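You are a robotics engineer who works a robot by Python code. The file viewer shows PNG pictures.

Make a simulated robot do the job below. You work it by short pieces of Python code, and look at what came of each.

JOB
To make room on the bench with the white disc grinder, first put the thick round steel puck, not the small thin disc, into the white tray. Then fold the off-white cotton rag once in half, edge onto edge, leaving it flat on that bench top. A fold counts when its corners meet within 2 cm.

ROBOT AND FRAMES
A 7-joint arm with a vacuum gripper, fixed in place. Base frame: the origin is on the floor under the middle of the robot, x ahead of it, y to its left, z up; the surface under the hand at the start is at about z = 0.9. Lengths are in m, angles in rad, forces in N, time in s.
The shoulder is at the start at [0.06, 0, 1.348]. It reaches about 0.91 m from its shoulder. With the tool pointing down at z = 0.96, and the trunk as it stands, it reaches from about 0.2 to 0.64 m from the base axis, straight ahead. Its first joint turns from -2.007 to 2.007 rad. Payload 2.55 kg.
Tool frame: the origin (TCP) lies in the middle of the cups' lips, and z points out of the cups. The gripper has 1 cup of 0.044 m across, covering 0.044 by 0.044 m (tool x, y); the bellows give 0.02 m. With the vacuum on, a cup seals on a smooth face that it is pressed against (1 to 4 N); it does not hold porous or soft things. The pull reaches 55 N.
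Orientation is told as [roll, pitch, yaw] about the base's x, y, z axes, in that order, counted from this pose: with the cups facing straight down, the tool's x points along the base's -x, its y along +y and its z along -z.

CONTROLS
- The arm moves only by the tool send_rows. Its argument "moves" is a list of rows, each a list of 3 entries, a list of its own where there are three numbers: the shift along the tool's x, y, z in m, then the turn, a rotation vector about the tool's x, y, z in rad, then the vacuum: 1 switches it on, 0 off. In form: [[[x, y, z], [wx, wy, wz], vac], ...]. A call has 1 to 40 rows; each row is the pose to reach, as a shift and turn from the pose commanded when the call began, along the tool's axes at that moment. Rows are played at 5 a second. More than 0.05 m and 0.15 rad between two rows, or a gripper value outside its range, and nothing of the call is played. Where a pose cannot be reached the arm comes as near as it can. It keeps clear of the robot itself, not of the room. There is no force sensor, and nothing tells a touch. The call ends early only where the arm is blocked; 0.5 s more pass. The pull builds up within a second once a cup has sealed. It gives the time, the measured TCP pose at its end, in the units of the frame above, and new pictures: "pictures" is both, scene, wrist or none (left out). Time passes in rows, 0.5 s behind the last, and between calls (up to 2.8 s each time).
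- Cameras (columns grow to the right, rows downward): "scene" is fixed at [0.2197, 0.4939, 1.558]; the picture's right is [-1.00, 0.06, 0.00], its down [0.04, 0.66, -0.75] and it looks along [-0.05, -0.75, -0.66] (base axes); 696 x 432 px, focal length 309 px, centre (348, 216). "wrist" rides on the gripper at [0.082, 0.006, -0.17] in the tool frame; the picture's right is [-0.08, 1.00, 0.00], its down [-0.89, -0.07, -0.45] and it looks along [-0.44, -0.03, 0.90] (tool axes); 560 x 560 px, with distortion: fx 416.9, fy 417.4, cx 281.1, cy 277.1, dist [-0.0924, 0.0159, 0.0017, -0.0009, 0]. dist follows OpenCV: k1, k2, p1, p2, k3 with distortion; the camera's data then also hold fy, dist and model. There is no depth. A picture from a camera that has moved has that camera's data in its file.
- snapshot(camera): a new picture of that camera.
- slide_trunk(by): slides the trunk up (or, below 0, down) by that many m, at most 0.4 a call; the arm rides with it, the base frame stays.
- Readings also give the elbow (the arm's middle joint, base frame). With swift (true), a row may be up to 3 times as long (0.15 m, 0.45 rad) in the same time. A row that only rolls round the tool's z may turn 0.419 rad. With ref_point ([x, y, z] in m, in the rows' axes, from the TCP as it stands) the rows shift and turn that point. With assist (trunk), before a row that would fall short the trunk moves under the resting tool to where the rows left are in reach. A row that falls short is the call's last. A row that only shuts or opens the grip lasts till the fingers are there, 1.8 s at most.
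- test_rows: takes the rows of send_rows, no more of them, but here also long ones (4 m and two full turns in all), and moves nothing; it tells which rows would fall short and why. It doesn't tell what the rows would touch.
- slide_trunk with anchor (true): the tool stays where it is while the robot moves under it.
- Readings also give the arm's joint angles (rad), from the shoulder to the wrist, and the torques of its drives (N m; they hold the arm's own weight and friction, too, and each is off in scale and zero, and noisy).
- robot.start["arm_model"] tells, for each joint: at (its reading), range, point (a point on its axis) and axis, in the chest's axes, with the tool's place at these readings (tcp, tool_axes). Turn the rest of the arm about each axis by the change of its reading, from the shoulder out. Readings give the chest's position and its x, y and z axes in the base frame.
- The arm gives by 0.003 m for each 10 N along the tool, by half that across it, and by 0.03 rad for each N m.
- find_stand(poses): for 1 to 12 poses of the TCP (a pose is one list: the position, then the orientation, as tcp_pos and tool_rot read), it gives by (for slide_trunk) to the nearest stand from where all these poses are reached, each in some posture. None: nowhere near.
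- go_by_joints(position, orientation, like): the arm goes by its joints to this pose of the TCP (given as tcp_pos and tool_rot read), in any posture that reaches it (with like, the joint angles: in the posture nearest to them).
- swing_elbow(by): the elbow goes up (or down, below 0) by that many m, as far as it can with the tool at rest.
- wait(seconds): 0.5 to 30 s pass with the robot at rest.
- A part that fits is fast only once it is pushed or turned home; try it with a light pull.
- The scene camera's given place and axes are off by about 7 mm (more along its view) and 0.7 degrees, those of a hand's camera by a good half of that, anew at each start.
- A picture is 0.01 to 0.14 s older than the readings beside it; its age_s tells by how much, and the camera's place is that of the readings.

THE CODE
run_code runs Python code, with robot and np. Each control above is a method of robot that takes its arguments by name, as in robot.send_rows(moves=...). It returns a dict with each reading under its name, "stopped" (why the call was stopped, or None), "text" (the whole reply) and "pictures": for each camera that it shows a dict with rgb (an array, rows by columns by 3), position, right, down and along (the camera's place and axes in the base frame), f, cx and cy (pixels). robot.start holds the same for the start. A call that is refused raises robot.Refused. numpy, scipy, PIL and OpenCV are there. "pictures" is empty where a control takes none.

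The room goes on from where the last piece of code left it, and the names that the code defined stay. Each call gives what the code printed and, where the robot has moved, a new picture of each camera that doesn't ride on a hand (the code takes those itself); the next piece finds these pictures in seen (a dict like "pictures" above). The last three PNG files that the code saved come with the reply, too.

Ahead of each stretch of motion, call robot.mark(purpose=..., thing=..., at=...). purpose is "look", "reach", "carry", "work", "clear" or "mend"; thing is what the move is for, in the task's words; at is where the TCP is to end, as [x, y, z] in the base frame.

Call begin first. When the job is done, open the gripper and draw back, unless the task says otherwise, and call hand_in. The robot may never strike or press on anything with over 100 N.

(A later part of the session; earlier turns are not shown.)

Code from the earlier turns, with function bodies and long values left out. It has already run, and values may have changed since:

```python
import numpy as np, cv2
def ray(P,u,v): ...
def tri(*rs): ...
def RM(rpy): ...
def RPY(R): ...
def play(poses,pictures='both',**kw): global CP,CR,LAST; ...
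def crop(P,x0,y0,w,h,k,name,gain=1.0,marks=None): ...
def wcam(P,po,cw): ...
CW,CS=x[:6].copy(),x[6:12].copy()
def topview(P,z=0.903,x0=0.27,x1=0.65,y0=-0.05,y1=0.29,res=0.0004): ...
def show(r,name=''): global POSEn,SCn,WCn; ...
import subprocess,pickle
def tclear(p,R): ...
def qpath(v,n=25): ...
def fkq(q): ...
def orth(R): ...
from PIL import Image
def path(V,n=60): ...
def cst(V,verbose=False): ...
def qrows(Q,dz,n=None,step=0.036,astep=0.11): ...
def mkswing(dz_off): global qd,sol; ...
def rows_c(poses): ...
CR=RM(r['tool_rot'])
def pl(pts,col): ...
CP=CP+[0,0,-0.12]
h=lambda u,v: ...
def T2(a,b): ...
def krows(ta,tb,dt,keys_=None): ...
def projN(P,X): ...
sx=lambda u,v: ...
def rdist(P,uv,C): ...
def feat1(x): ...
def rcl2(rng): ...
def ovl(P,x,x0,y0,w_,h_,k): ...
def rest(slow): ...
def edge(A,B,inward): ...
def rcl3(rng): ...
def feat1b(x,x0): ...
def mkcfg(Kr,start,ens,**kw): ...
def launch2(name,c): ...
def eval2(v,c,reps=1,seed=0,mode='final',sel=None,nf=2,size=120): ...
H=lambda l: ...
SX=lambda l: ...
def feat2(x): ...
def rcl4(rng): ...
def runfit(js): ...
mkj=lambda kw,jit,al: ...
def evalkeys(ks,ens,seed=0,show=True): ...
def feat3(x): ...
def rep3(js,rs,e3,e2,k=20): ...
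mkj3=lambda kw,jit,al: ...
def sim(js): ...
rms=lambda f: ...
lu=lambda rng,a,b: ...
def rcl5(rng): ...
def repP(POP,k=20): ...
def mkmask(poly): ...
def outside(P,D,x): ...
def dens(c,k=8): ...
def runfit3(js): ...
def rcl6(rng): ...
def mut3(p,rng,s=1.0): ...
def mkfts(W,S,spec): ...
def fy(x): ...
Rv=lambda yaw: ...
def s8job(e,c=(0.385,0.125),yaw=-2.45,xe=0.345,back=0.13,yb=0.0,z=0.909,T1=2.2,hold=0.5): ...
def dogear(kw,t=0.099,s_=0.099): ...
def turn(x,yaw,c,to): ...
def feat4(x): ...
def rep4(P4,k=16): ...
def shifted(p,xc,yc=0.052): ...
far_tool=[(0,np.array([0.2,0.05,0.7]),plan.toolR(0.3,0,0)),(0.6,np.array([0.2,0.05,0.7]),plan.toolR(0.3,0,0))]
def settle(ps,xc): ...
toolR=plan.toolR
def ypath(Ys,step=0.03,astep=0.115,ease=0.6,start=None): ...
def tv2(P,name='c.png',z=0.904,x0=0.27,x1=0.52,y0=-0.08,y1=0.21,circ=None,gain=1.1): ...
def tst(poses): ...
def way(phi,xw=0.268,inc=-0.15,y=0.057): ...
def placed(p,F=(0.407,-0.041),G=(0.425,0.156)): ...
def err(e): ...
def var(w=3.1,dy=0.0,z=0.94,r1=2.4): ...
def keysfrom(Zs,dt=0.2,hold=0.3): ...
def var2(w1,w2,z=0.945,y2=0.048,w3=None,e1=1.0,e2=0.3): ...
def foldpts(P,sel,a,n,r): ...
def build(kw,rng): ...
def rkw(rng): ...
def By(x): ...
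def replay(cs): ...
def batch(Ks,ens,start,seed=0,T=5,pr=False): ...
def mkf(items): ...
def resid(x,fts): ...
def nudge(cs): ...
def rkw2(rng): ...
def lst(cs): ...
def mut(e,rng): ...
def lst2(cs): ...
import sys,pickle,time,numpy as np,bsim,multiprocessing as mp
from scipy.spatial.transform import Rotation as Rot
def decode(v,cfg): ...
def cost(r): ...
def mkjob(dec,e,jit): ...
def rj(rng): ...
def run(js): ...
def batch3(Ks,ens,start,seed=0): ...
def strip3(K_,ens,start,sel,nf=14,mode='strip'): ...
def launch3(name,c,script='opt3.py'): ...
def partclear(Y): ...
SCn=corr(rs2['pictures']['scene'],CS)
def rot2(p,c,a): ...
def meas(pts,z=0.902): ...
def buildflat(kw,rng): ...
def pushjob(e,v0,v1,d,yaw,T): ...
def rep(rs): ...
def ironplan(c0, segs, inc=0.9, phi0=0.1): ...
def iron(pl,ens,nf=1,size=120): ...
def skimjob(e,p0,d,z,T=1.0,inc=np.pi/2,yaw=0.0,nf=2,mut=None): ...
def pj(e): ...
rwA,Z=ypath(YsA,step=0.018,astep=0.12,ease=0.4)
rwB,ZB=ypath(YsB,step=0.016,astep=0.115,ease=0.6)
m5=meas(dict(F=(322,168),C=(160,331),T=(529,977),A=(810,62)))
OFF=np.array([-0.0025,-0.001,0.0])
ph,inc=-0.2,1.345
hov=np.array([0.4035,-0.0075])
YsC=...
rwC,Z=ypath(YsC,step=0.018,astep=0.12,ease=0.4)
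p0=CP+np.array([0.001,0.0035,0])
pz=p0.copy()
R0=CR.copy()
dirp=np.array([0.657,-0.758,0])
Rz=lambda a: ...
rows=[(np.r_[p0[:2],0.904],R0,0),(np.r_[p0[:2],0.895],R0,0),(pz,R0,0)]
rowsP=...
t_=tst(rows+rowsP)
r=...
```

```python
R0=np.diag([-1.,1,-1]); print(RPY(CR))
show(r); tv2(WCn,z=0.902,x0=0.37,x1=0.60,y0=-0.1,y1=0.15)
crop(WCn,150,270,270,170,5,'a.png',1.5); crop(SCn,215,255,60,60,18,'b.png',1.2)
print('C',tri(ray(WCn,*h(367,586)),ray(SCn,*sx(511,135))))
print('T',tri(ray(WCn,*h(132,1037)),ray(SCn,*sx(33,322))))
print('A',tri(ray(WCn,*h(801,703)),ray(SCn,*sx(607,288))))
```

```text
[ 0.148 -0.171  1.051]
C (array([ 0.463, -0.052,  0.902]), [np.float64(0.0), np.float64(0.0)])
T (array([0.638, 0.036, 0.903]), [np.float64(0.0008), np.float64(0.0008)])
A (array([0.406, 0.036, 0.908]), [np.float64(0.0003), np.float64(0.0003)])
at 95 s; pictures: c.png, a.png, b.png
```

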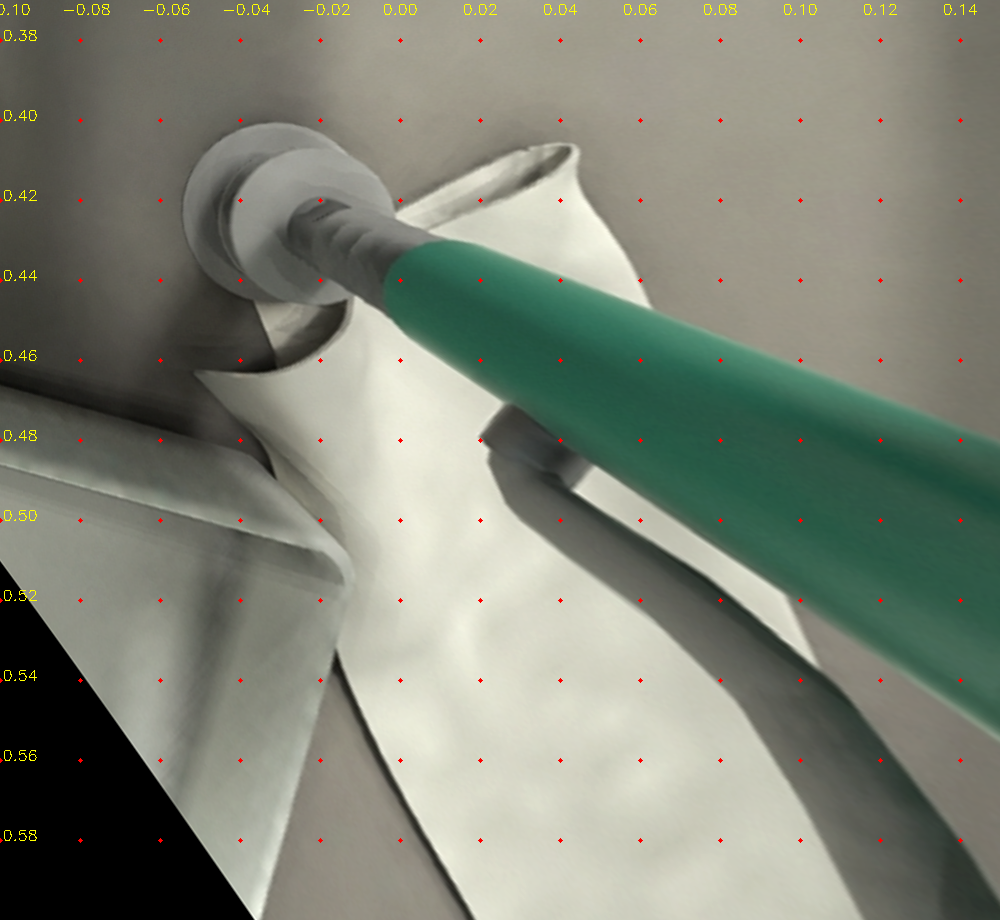

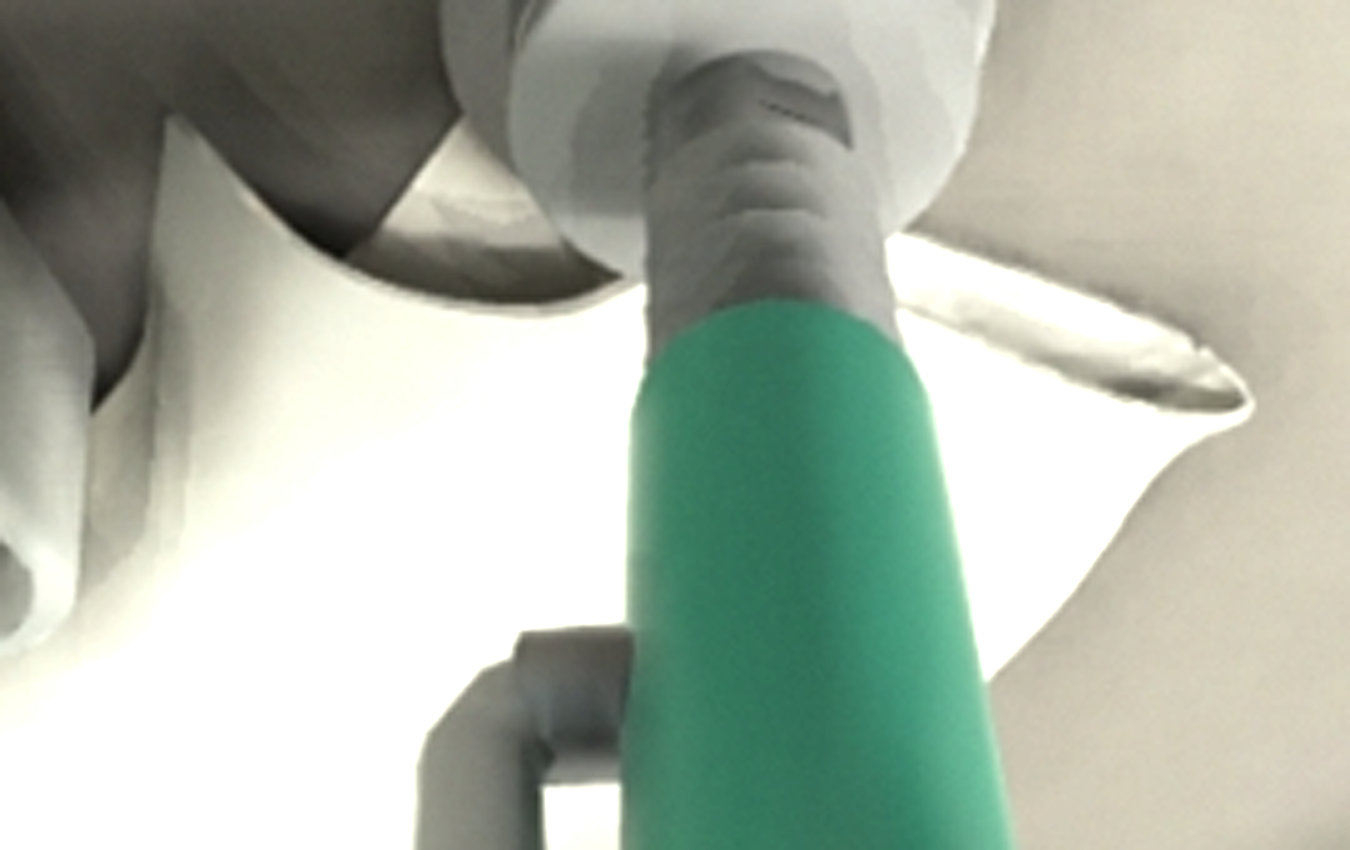

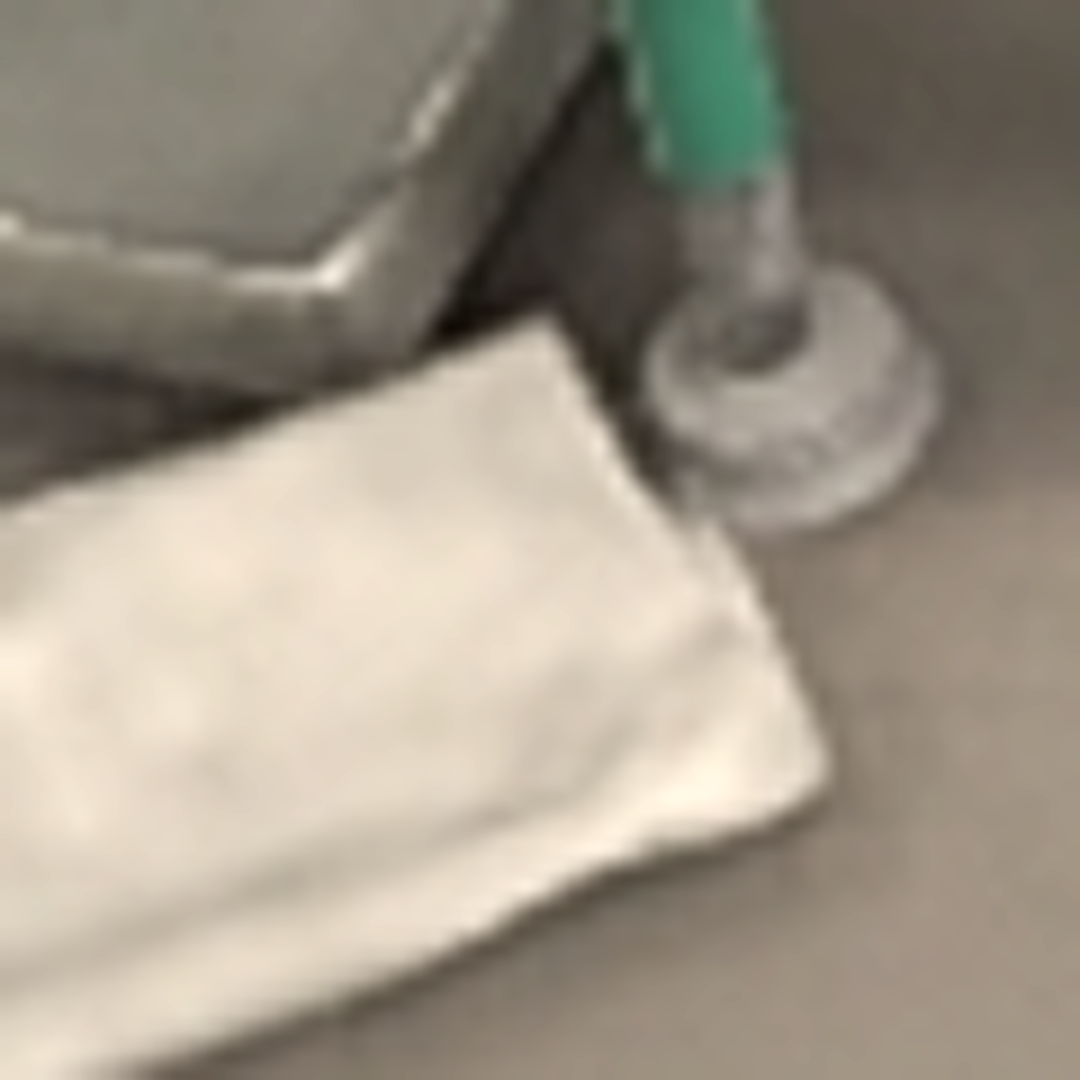

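```python
ims=[]
for nme in ['S1','S2','SC3','Sa','Sx','S1b','Sb','S2b','S3','S3b','S4','S4b','S5','S6','S7']:
    try:
        tv=np.clip(topview(globals()[nme],z=0.902,x0=0.26,x1=0.62,y0=-0.1,y1=0.26,res=0.001)*1.1,0,255).astype(np.uint8).copy(); cv2.putText(tv,nme,(4,16),0,0.6,(255,255,0),1); ims.append(tv)
    except Exception as e: print(nme,e)
while len(ims)%5: ims.append(ims[0]*0)
Image.fromarray(np.vstack([np.hstack(ims[i:i+5]) for i in range(0,len(ims),5)])).save('a.png')
```

```text
at 95 s; pictures: a.png
```

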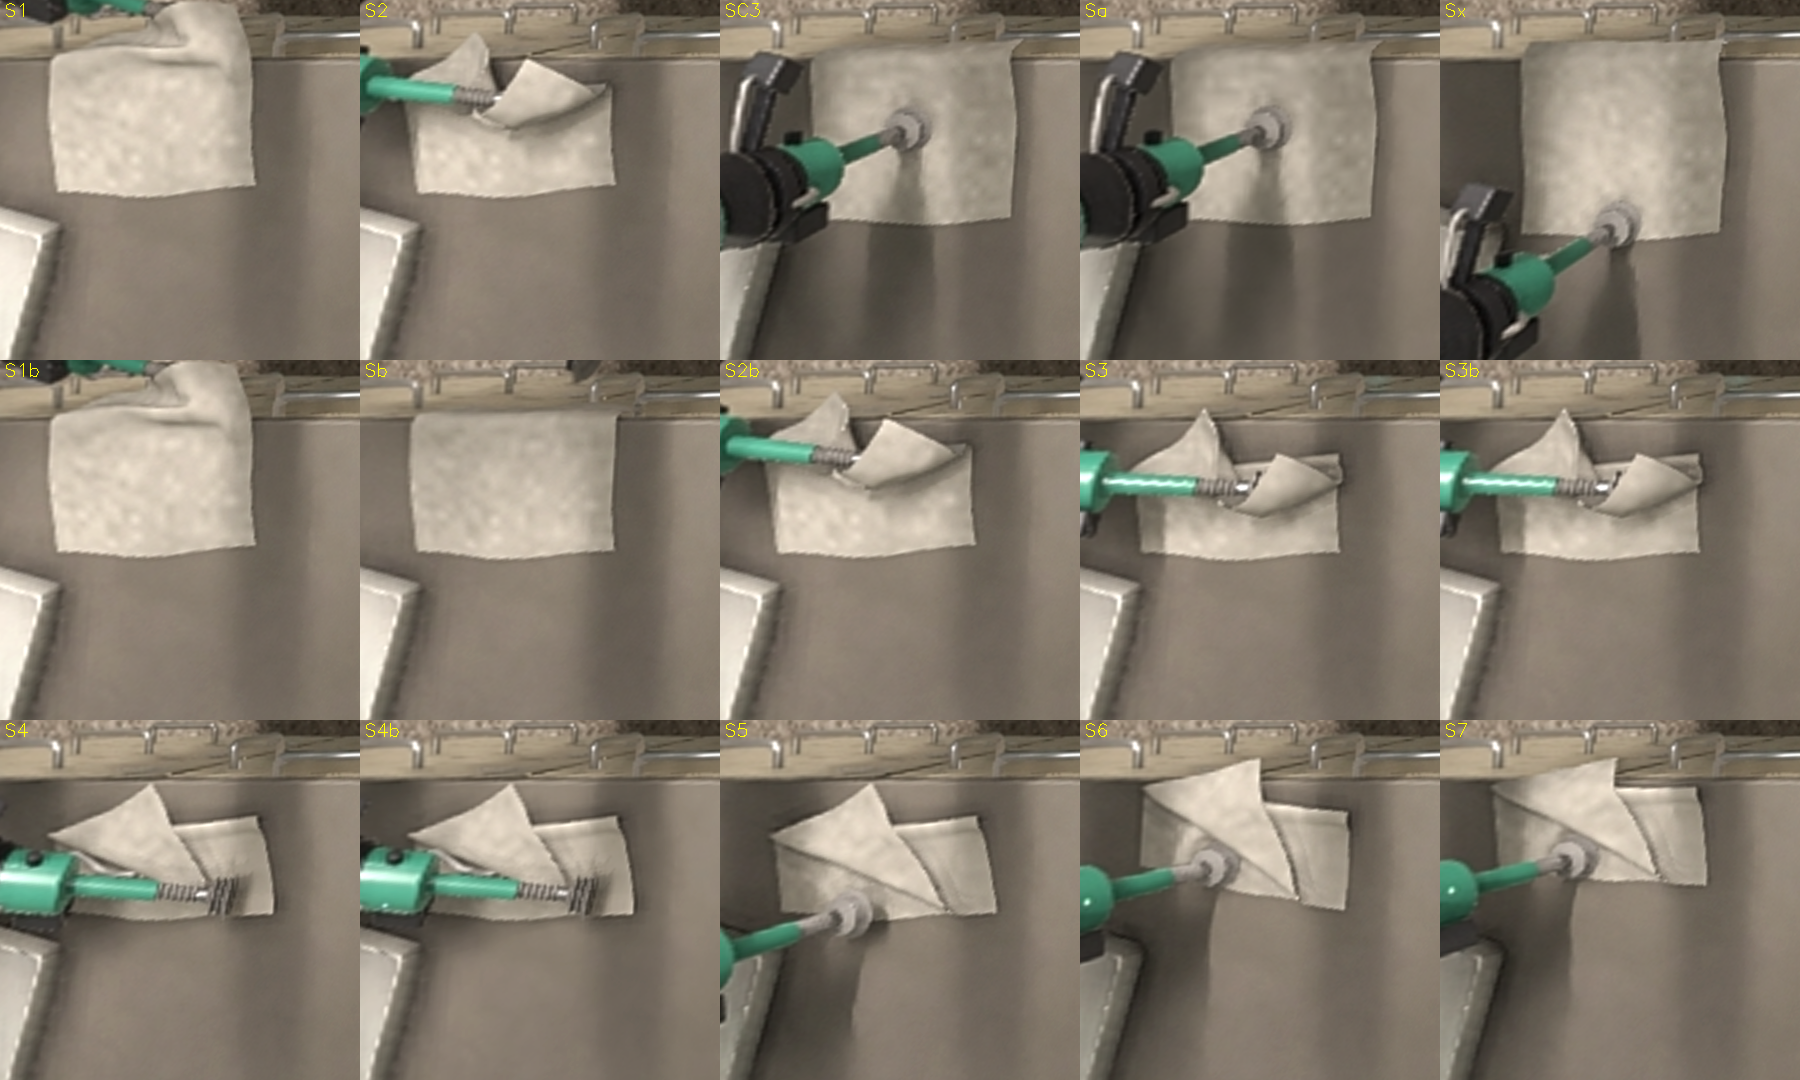

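```python
t0=time.time()
open('work5.py','w').write('''
import os
os.environ['OMP_NUM_THREADS']='1';os.environ['OPENBLAS_NUM_THREADS']='1'
import sys,pickle,numpy as np,bsim,multiprocessing as mp
def job(js):
    s=bsim.Sim([j['kw'] for j in js]); s.x=np.concatenate([j['x'].reshape(-1,3) for j in js]); P,R,Md=js[0]['plan']; B=len(js); sn=[]
    nf=js[0].get('nf',2); at=set(np.linspace(0,len(P)-3,nf).astype(int)//2*2); top=s.X[:,0]<0.09; pi=None
    for it in range(0,len(P)-2,2):
        if Md[it]:
            if pi is None:
                d=np.linalg.norm(s.x[:,:2]-P[it,:2],axis=1); pi=np.nonzero((d<0.0225)&top)[0]; po=s.x[pi]-P[it]*[1,1,0]
            s.pin=(pi,po+P[it]*[1,1,0],None)
        else: pi=None; s.pin=None
        if it in at: sn.append((s.x.copy(),(P[it],R[it])))
        s.run((np.repeat(P[it:it+3,None],B,1),np.repeat(R[it:it+3,None],B,1)),2)
    s.pin=None; s.run(None,100); sn.append((s.x.copy(),None)); out=[]
    for b,j in enumerate(js): out.append(dict(x=s.get(b).copy(),sn=[s.get(b,x) for x,t in sn],im=np.hstack([bsim.draw(dict(j['kw'],front=True),s.get(b,x),t,j.get('size',120),(0.41,0.11,0.91),0.25) for x,t in sn])))
    return out
if __name__=='__main__':
    js=pickle.load(open(sys.argv[1],'rb')); h=min(16,(len(js)+1)//2)
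    with mp.Pool(2) as p: r=p.map(job,[js[i:i+h] for i in range(0,len(js),h)],1)
    pickle.dump(sum(r,[]),open(sys.argv[2],'wb'))
''')
def buildflat2(kw,rng):
    X=bsim.mesh(kw['n'],kw['flip'],kw['warp'])[1]; W=X[:,0].max(); F=np.array([0.443,0.002]); a=0.14; ev=np.array([np.sin(a),np.cos(a)]); eu=np.array([np.cos(a),-np.sin(a)])
    P=np.c_[F+(X[:,:1]-W)*eu+X[:,1:2]*ev,np.full(len(X),0.9015)]; r=0.003; b=0.05; n=-np.array([np.cos(b),-np.sin(b)])
    P,s=foldpts(P,np.ones(len(P),bool),np.array([0.3632+np.pi*r/2,0.024]),n,r)
    return (P+rng.normal(0,1e-4,P.shape)).reshape(kw['n'],kw['n'],3)
rng=np.random.default_rng(13); FL3=[]
for i in range(8):
    kw=rkw(rng); kw.update(n=[17,19,21,21,17,19,21,19][i],flip=i%4,warp=0,c=float(rng.uniform(0.010,0.015)),km=float(np.exp(rng.uniform(np.log(150),np.log(600)))),mub=float(rng.uniform(0.28,0.38)),muc=float(rng.uniform(0.7,1.1)),mut=float(rng.uniform(1.1,1.5)),rad=0.001,shear=1.0,ks=3.0)
    pa=kw['parts'].copy(); pa[0,3]=0.002; kw['parts']=pa
    FL3.append(dict(kw=kw,x=buildflat2(kw,rng)))
rs0=sim([dict(x=e['x'],kw=dict(e['kw'],damp=25),keys=far_tool,nf=2) for e in FL3])
for e,r_ in zip(FL3,rs0): e['x']=r_['x']
rep(rs0); print(FL3[0]['x'][[0,0,-1,-1],[0,-1,0,-1]].round(3))
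def sqplan(ws,v=0.08):
    P=[];Md=[]
    for a,b in zip(ws[:-1],ws[1:]):
        n=max(4,int(np.linalg.norm(np.subtract(b[:3],a[:3]))/v/0.005))
        for i in range(n): P.append(np.array(a[:3])+(np.subtract(b[:3],a[:3]))*i/n); Md.append(b[3])
    P=np.array(P); return P,np.tile(toolR(0,np.pi/2,0),(len(P),1,1)),np.array(Md)
def sq(pl,ens,nf=13,size=135,showi=(0,1,2,3)):
    js=[dict(x=e['x'],kw=e['kw'],plan=pl,nf=nf,size=size) for e in ens]; pickle.dump(js,open('jobs.pkl','wb')); o=subprocess.run([sys.executable,'work5.py','jobs.pkl','res.pkl'],capture_output=True,text=True)
    if o.returncode: print(o.stderr[-1500:])
    rs=pickle.load(open('res.pkl','rb')); rep(rs); Image.fromarray(np.vstack([rs[i]['im'] for i in showi])).save('a.png'); return rs
z=0.9065
rs_=sq(sqplan([(0.462,0.2325,0.9035,1),(0.4615,0.2175,0.9035,1),(0.461,0.211,z,0),(0.455,0.14,z,0),(0.445,0.07,z,0),(0.42,0.035,z,0),(0.385,0.028,z,0),(0.345,0.03,z,0),(0.34,0.03,0.93,0)]),FL3); print(time.time()-t0)
```

```text
near [3.7 3.9 4.  4.  3.8 3.9 4.  3.9] [0.036 0.015] 
 far  [1.7 1.8 1.8 1.8 1.7 1.8 1.8 1.7] [-0.     0.017] 
 zmax [13. 12. 10. 11. 13. 12. 10. 12.] F [0.443 0.002]
[[0.478 0.017 0.901]
 [0.471 0.215 0.901]
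 [0.444 0.002 0.901]
 [0.471 0.198 0.901]]
 near [3.5 3.3 3.9 3.9 3.5 3.3 3.9 3.2] [0.033 0.014] 
 far  [1.6 1.3 2.2 1.8 0.8 0.5 2.9 1.6] [-0.001  0.   ] 
 zmax [13. 12. 14. 11. 13. 13. 17. 12.] F [0.443 0.002]
47.02166128158569
at 95 s; pictures: a.png
```

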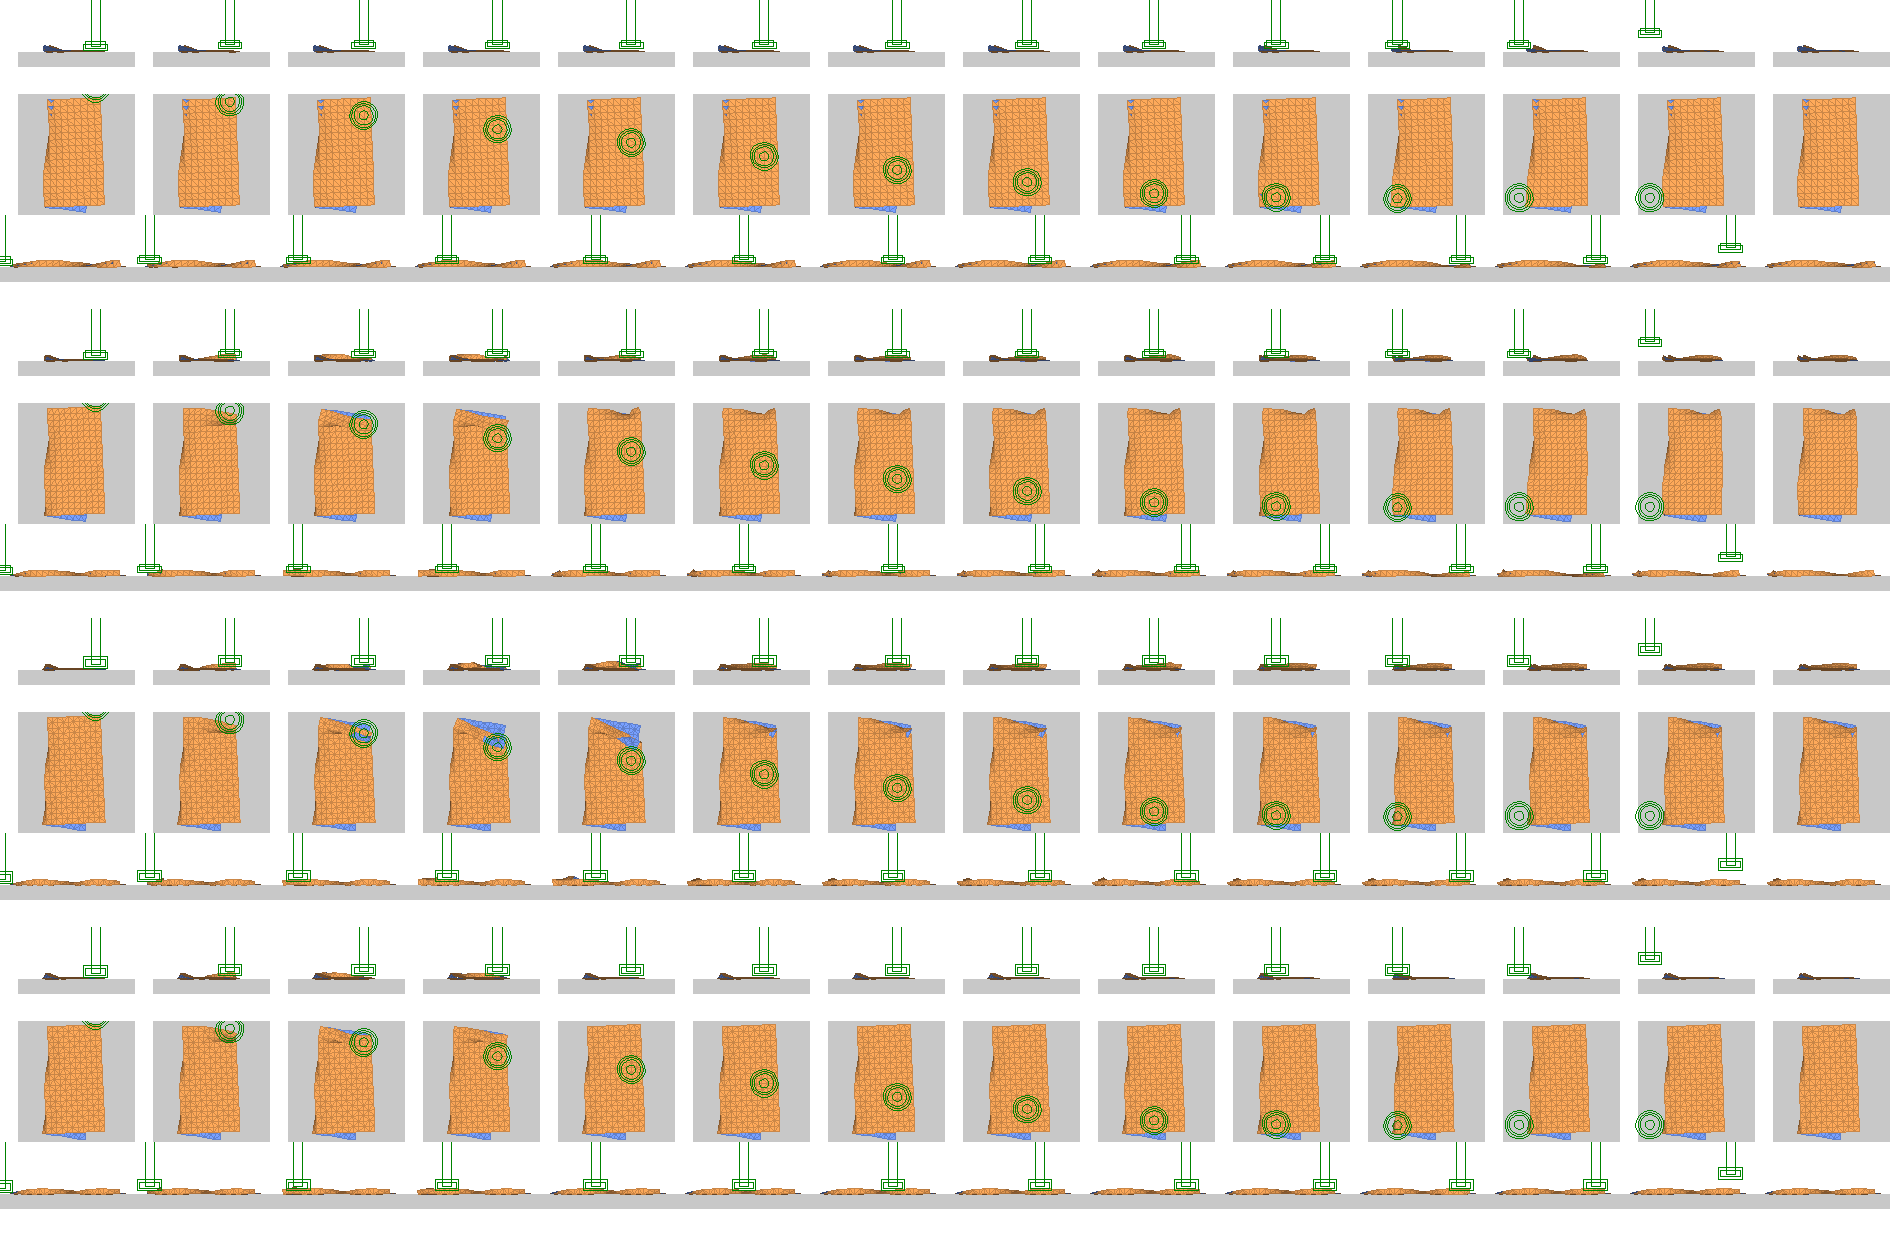

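```python
t0=time.time()
s_=open('bsim.py').read()
if 'KT_' not in s_: open('bsim.py','w').write(s_.replace("np.full(m,2e4)))","np.full(m,KT_[0])))").replace("DEF=dict(km","KT_=[2e4]\nDEF=dict(km"))
open('work4.py','w').write('''
import os
os.environ['OMP_NUM_THREADS']='1';os.environ['OPENBLAS_NUM_THREADS']='1'
import sys,pickle,numpy as np,bsim,multiprocessing as mp
bsim.KT_[0]=1e5
def job(js):
    s=bsim.Sim([j['kw'] for j in js]); s.x=np.concatenate([j['x'].reshape(-1,3) for j in js]); P,R,Cp,Sl,Md,Hd=js[0]['plan']; B=len(js); sn=[]
    an={}; nf=js[0].get('nf',2); at=set(np.linspace(0,len(P)-3,nf).astype(int)//2*2); top=s.X[:,0]<0.1; l=s.l[s.ve]; A={}
    if js[0].get('wall'):
        for b,j in enumerate(js): n=len(j['x']); i=s.off[b]+n*int(j['x'][:,0,0].argmin()); A[i]=s.x[i].copy()
    for it in range(0,len(P)-2,2):
        if Md[it]==1:
            if not an:
                d=np.linalg.norm(s.x[:,:2]-Cp[it],axis=1)+(~top); an={s.off[b]+int(d[s.off[b]:s.off[b+1]].argmin()):None for b in range(B)}; an={i:s.x[i].copy() for i in an}
            an={i:a+Sl[it] for i,a in an.items()}
        elif Md[it]==2:
            w=s.x[:,:2]-Cp[it]; al=w@Hd[it]; lat=np.abs(w@[Hd[it,1],-Hd[it,0]]); m=(lat<0.6*l)&(al<0.15*l)&(al>-1.1*l)&(s.x[:,2]<0.909)
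            an={i:an.get(i,np.r_[s.x[i,:2],min(s.x[i,2],0.9035)]) for i in np.nonzero(m)[0]}
        else: an={}
        aa=dict(an); 
        if Md[it]==1: aa.update(A)
        s.pin=(np.array(list(aa)),np.array(list(aa.values())),None) if aa else None
        if it in at: sn.append((s.x.copy(),(P[it],R[it])))
        s.run((np.repeat(P[it:it+3,None],B,1),np.repeat(R[it:it+3,None],B,1)),2)
    s.pin=None; s.run(None,100); sn.append((s.x.copy(),None)); out=[]
    for b,j in enumerate(js): out.append(dict(x=s.get(b).copy(),sn=[s.get(b,x) for x,t in sn],im=np.hstack([bsim.draw(j['kw'],s.get(b,x),t,j.get('size',120),(0.41,0.11,0.91),0.25) for x,t in sn])))
    return out
if __name__=='__main__':
    js=pickle.load(open(sys.argv[1],'rb')); h=min(16,(len(js)+1)//2)
    with mp.Pool(2) as p: r=p.map(job,[js[i:i+h] for i in range(0,len(js),h)],1)
    pickle.dump(sum(r,[]),open(sys.argv[2],'wb'))
''')
def ironplan(c0,segs,inc=0.9,phi0=0.1,v=0.07):
    c=np.array(c0,float); phi=phi0; roll=0.3; P=[];R=[];Cp=[];Sl=[];Md=[];Hd=[]
    def add(z,sl,md):
        xx=toolR(phi,inc,0)[:,0]; P.append(np.r_[c,z]+0.022*xx); R.append(toolR(phi,inc,roll)); Cp.append(c.copy()); Sl.append(np.r_[sl*2,0]); Md.append(md); Hd.append([-np.cos(phi),np.sin(phi)])
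    for i in range(6): add(0.902,np.zeros(2),1)
    for sg in segs:
        if sg[0]=='s':
            n=110
            for i in range(n): c=c+np.array(sg[1:3])/n; add(0.902,np.array(sg[1:3])/n,1)
        else:
            n=int(sg[1]/v/0.005); dp=(sg[2]-phi)/n
            for i in range(n): phi+=dp; c=c-sg[1]/n*np.array([np.cos(phi),-np.sin(phi)]); roll+=sg[1]/n/0.022; add(0.9035,np.zeros(2),2)
    for i in range(30): add(0.905+i*0.0008,np.zeros(2),0)
    return tuple(np.array(a) for a in (P,R,Cp,Sl,Md,Hd))
def iron(pl,ens,nf=13,size=135,wall=True,showi=(0,1,2,3,5,6),name='a.png'):
    js=[dict(x=e['x'],kw=e['kw'],plan=pl,nf=nf,size=size,wall=wall) for e in ens]; pickle.dump(js,open('jobs.pkl','wb')); o=subprocess.run([sys.executable,'work4.py','jobs.pkl','res.pkl'],capture_output=True,text=True)
    if o.returncode: print(o.stderr[-1500:])
    rs=pickle.load(open('res.pkl','rb')); rep(rs); Image.fromarray(np.vstack([rs[i]['im'] for i in showi])).save(name); return rs
rs_=iron(ironplan((0.475,0.028),[('s',-0.026,-0.018),('r',0.10,0.3)],inc=0.7,phi0=0.2),FL3)
rep([dict(x=r_['sn'][3]) for r_ in rs_]); print(time.time()-t0)
```

```text
 near [3.  3.2 3.9 3.4 3.3 2.5 4.  2.4] [0.03  0.012] 
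 far  [1.6 1.8 1.7 1.7 1.4 1.7 1.8 1.1] [0.001 0.016] 
 zmax [13. 12. 11. 11. 13. 12. 10. 12.] F [0.44  0.001]
 near [2.5 1.4 1.5 1.5 1.3 1.2 1.6 1.4] [0.014 0.006] 
 far  [1.6 1.7 1.7 1.7 1.4 1.7 1.7 1.3] [0.001 0.016] 
 zmax [14. 12. 17. 17. 14. 12. 17. 12.] F [0.441 0.001]
31.482876300811768
at 95 s; pictures: a.png
```

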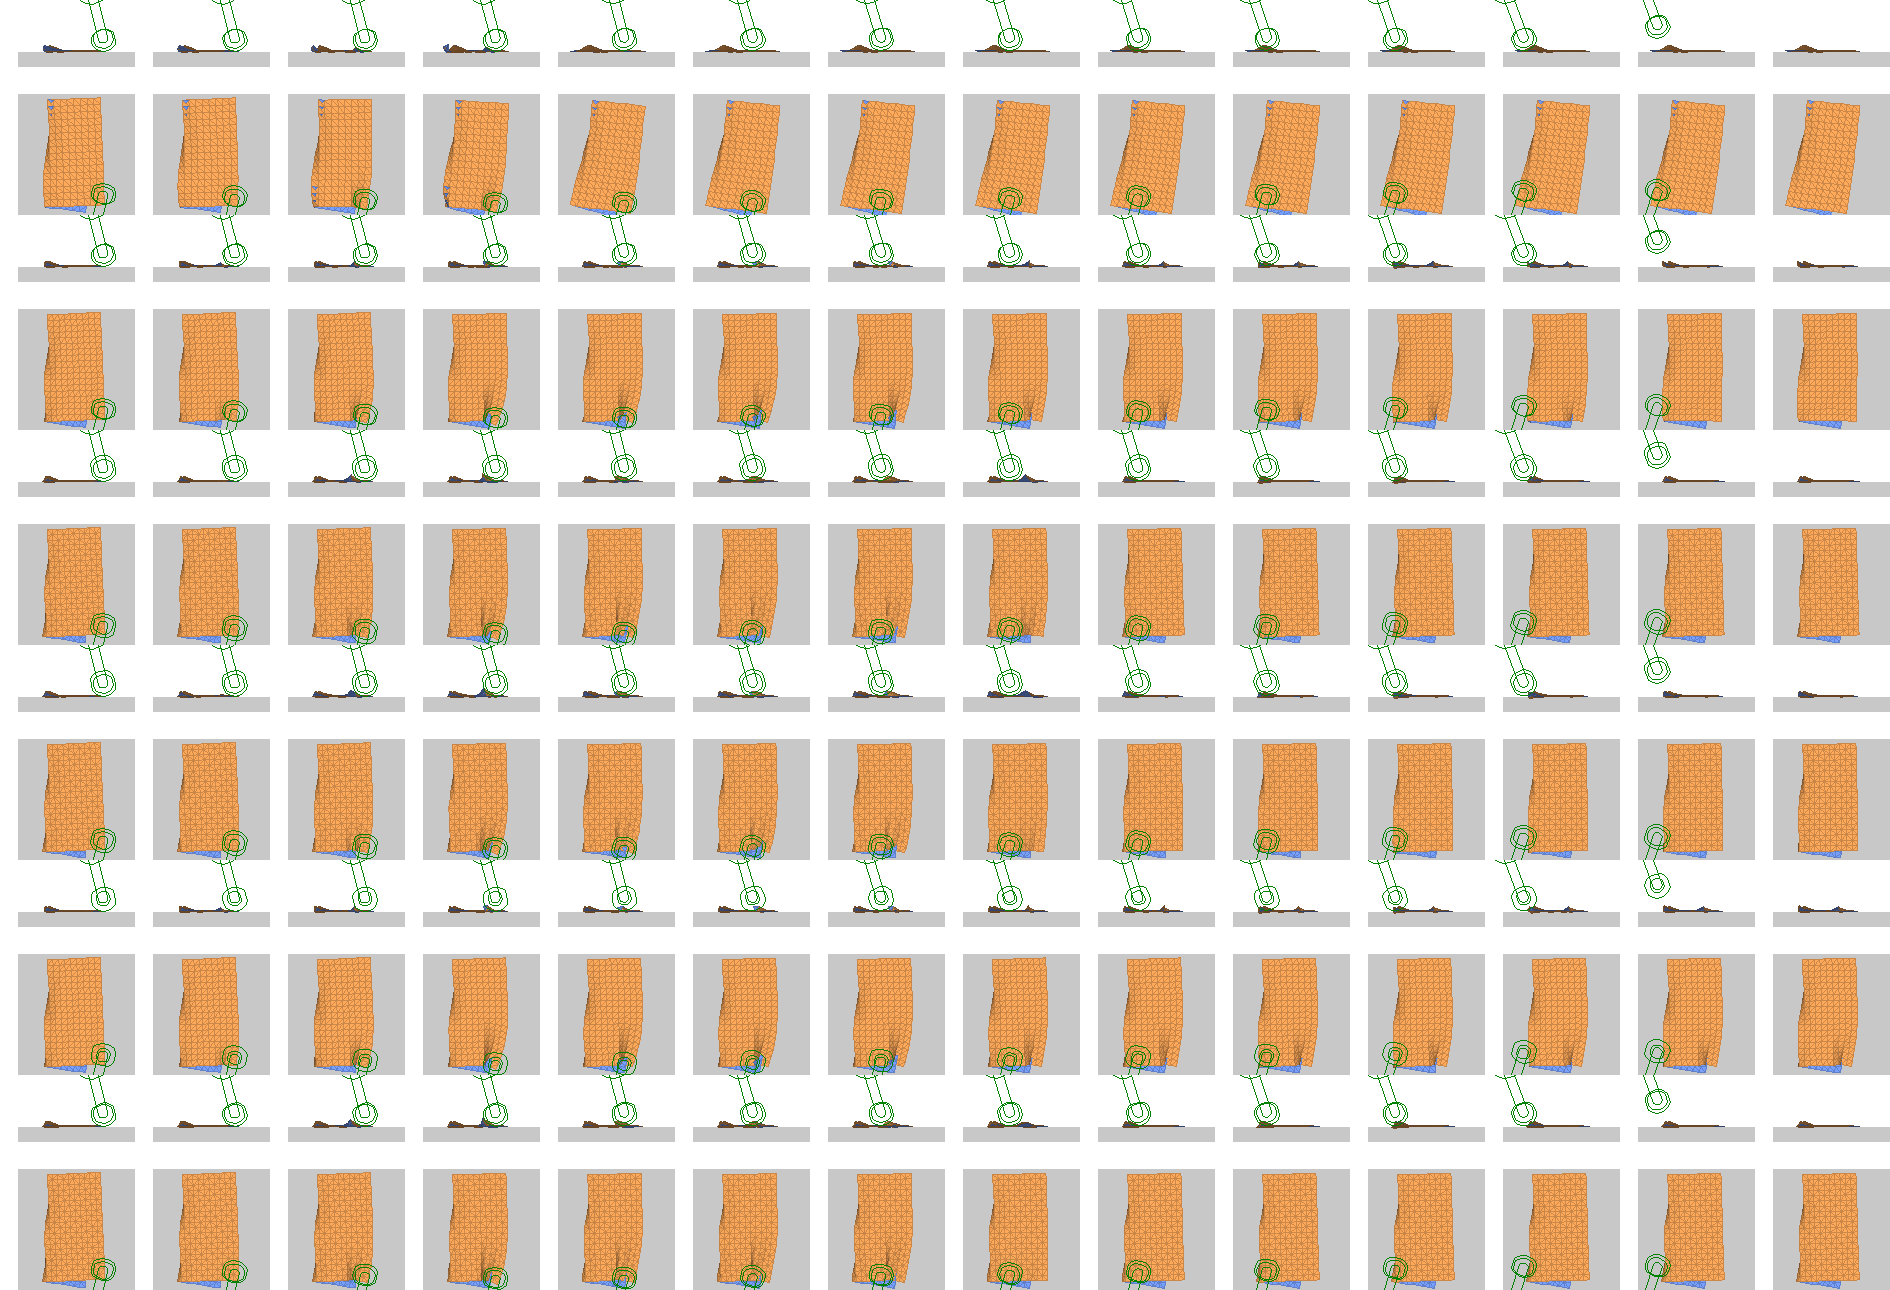

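```python
Yc=[*(CP-OFF),ph,inc,2.435]
Ys=[Yc,[Yc[0]-.001,Yc[1]+.001,0.912,ph+.02,inc,2.42],[0.435,-0.012,0.934,-.1,1.35,2.3],[0.475,0.018,0.93,.05,1.36,2.1],[0.494,0.031,0.914,.1,1.36,2.0],[0.495,0.032,0.895,.1,1.36,2.0]]
rw,Z=ypath(Ys,step=0.018,astep=0.12,ease=0.4); rows=[(p+OFF,R,0) for p,R,_ in rw]; t_=tst(rows); print(len(rows),t_); print(Z.round(3))
if t_.startswith('every'):
    robot.mark(purpose='reach',thing='middle of the cotton rag',at=[0.495,0.032,0.895])
    r=play(rows); show(r); tv2(WCn,z=0.902,x0=0.37,x1=0.66,y0=-0.1,y1=0.17)
```

```text
10 every row is in reach
[[ 0.423 -0.026  0.903 -0.192  1.345  2.43 ]
 [ 0.423 -0.024  0.917 -0.171  1.345  2.409]
 [ 0.429 -0.018  0.93  -0.131  1.348  2.348]
 [ 0.438 -0.009  0.934 -0.084  1.351  2.278]
 [ 0.452  0.001  0.933 -0.029  1.355  2.209]
 [ 0.466  0.012  0.931  0.023  1.359  2.141]
 [ 0.481  0.022  0.928  0.066  1.36   2.07 ]
 [ 0.492  0.029  0.919  0.095  1.36   2.01 ]
 [ 0.495  0.032  0.906  0.1    1.36   2.   ]
 [ 0.495  0.032  0.895  0.1    1.36   2.   ]]
stopped None [] t 97.2 tcp [0.494, 0.0341, 0.8969] cmd [0.492 0.031 0.895] rot [0.194, -0.087, 0.322] cmd [ 0.192 -0.087  0.321]
 q [0.058, 0.668, 0.005, 1.88, -2.765, -0.611, 2.442] tau [0.13, -13.53, -7.06, -3.47, 0.24, -0.06, -0.15] chest [0.0003, 0.0016, 1.1823]
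at 97 s; pictures: scene, a.png, b.png, c.png
```

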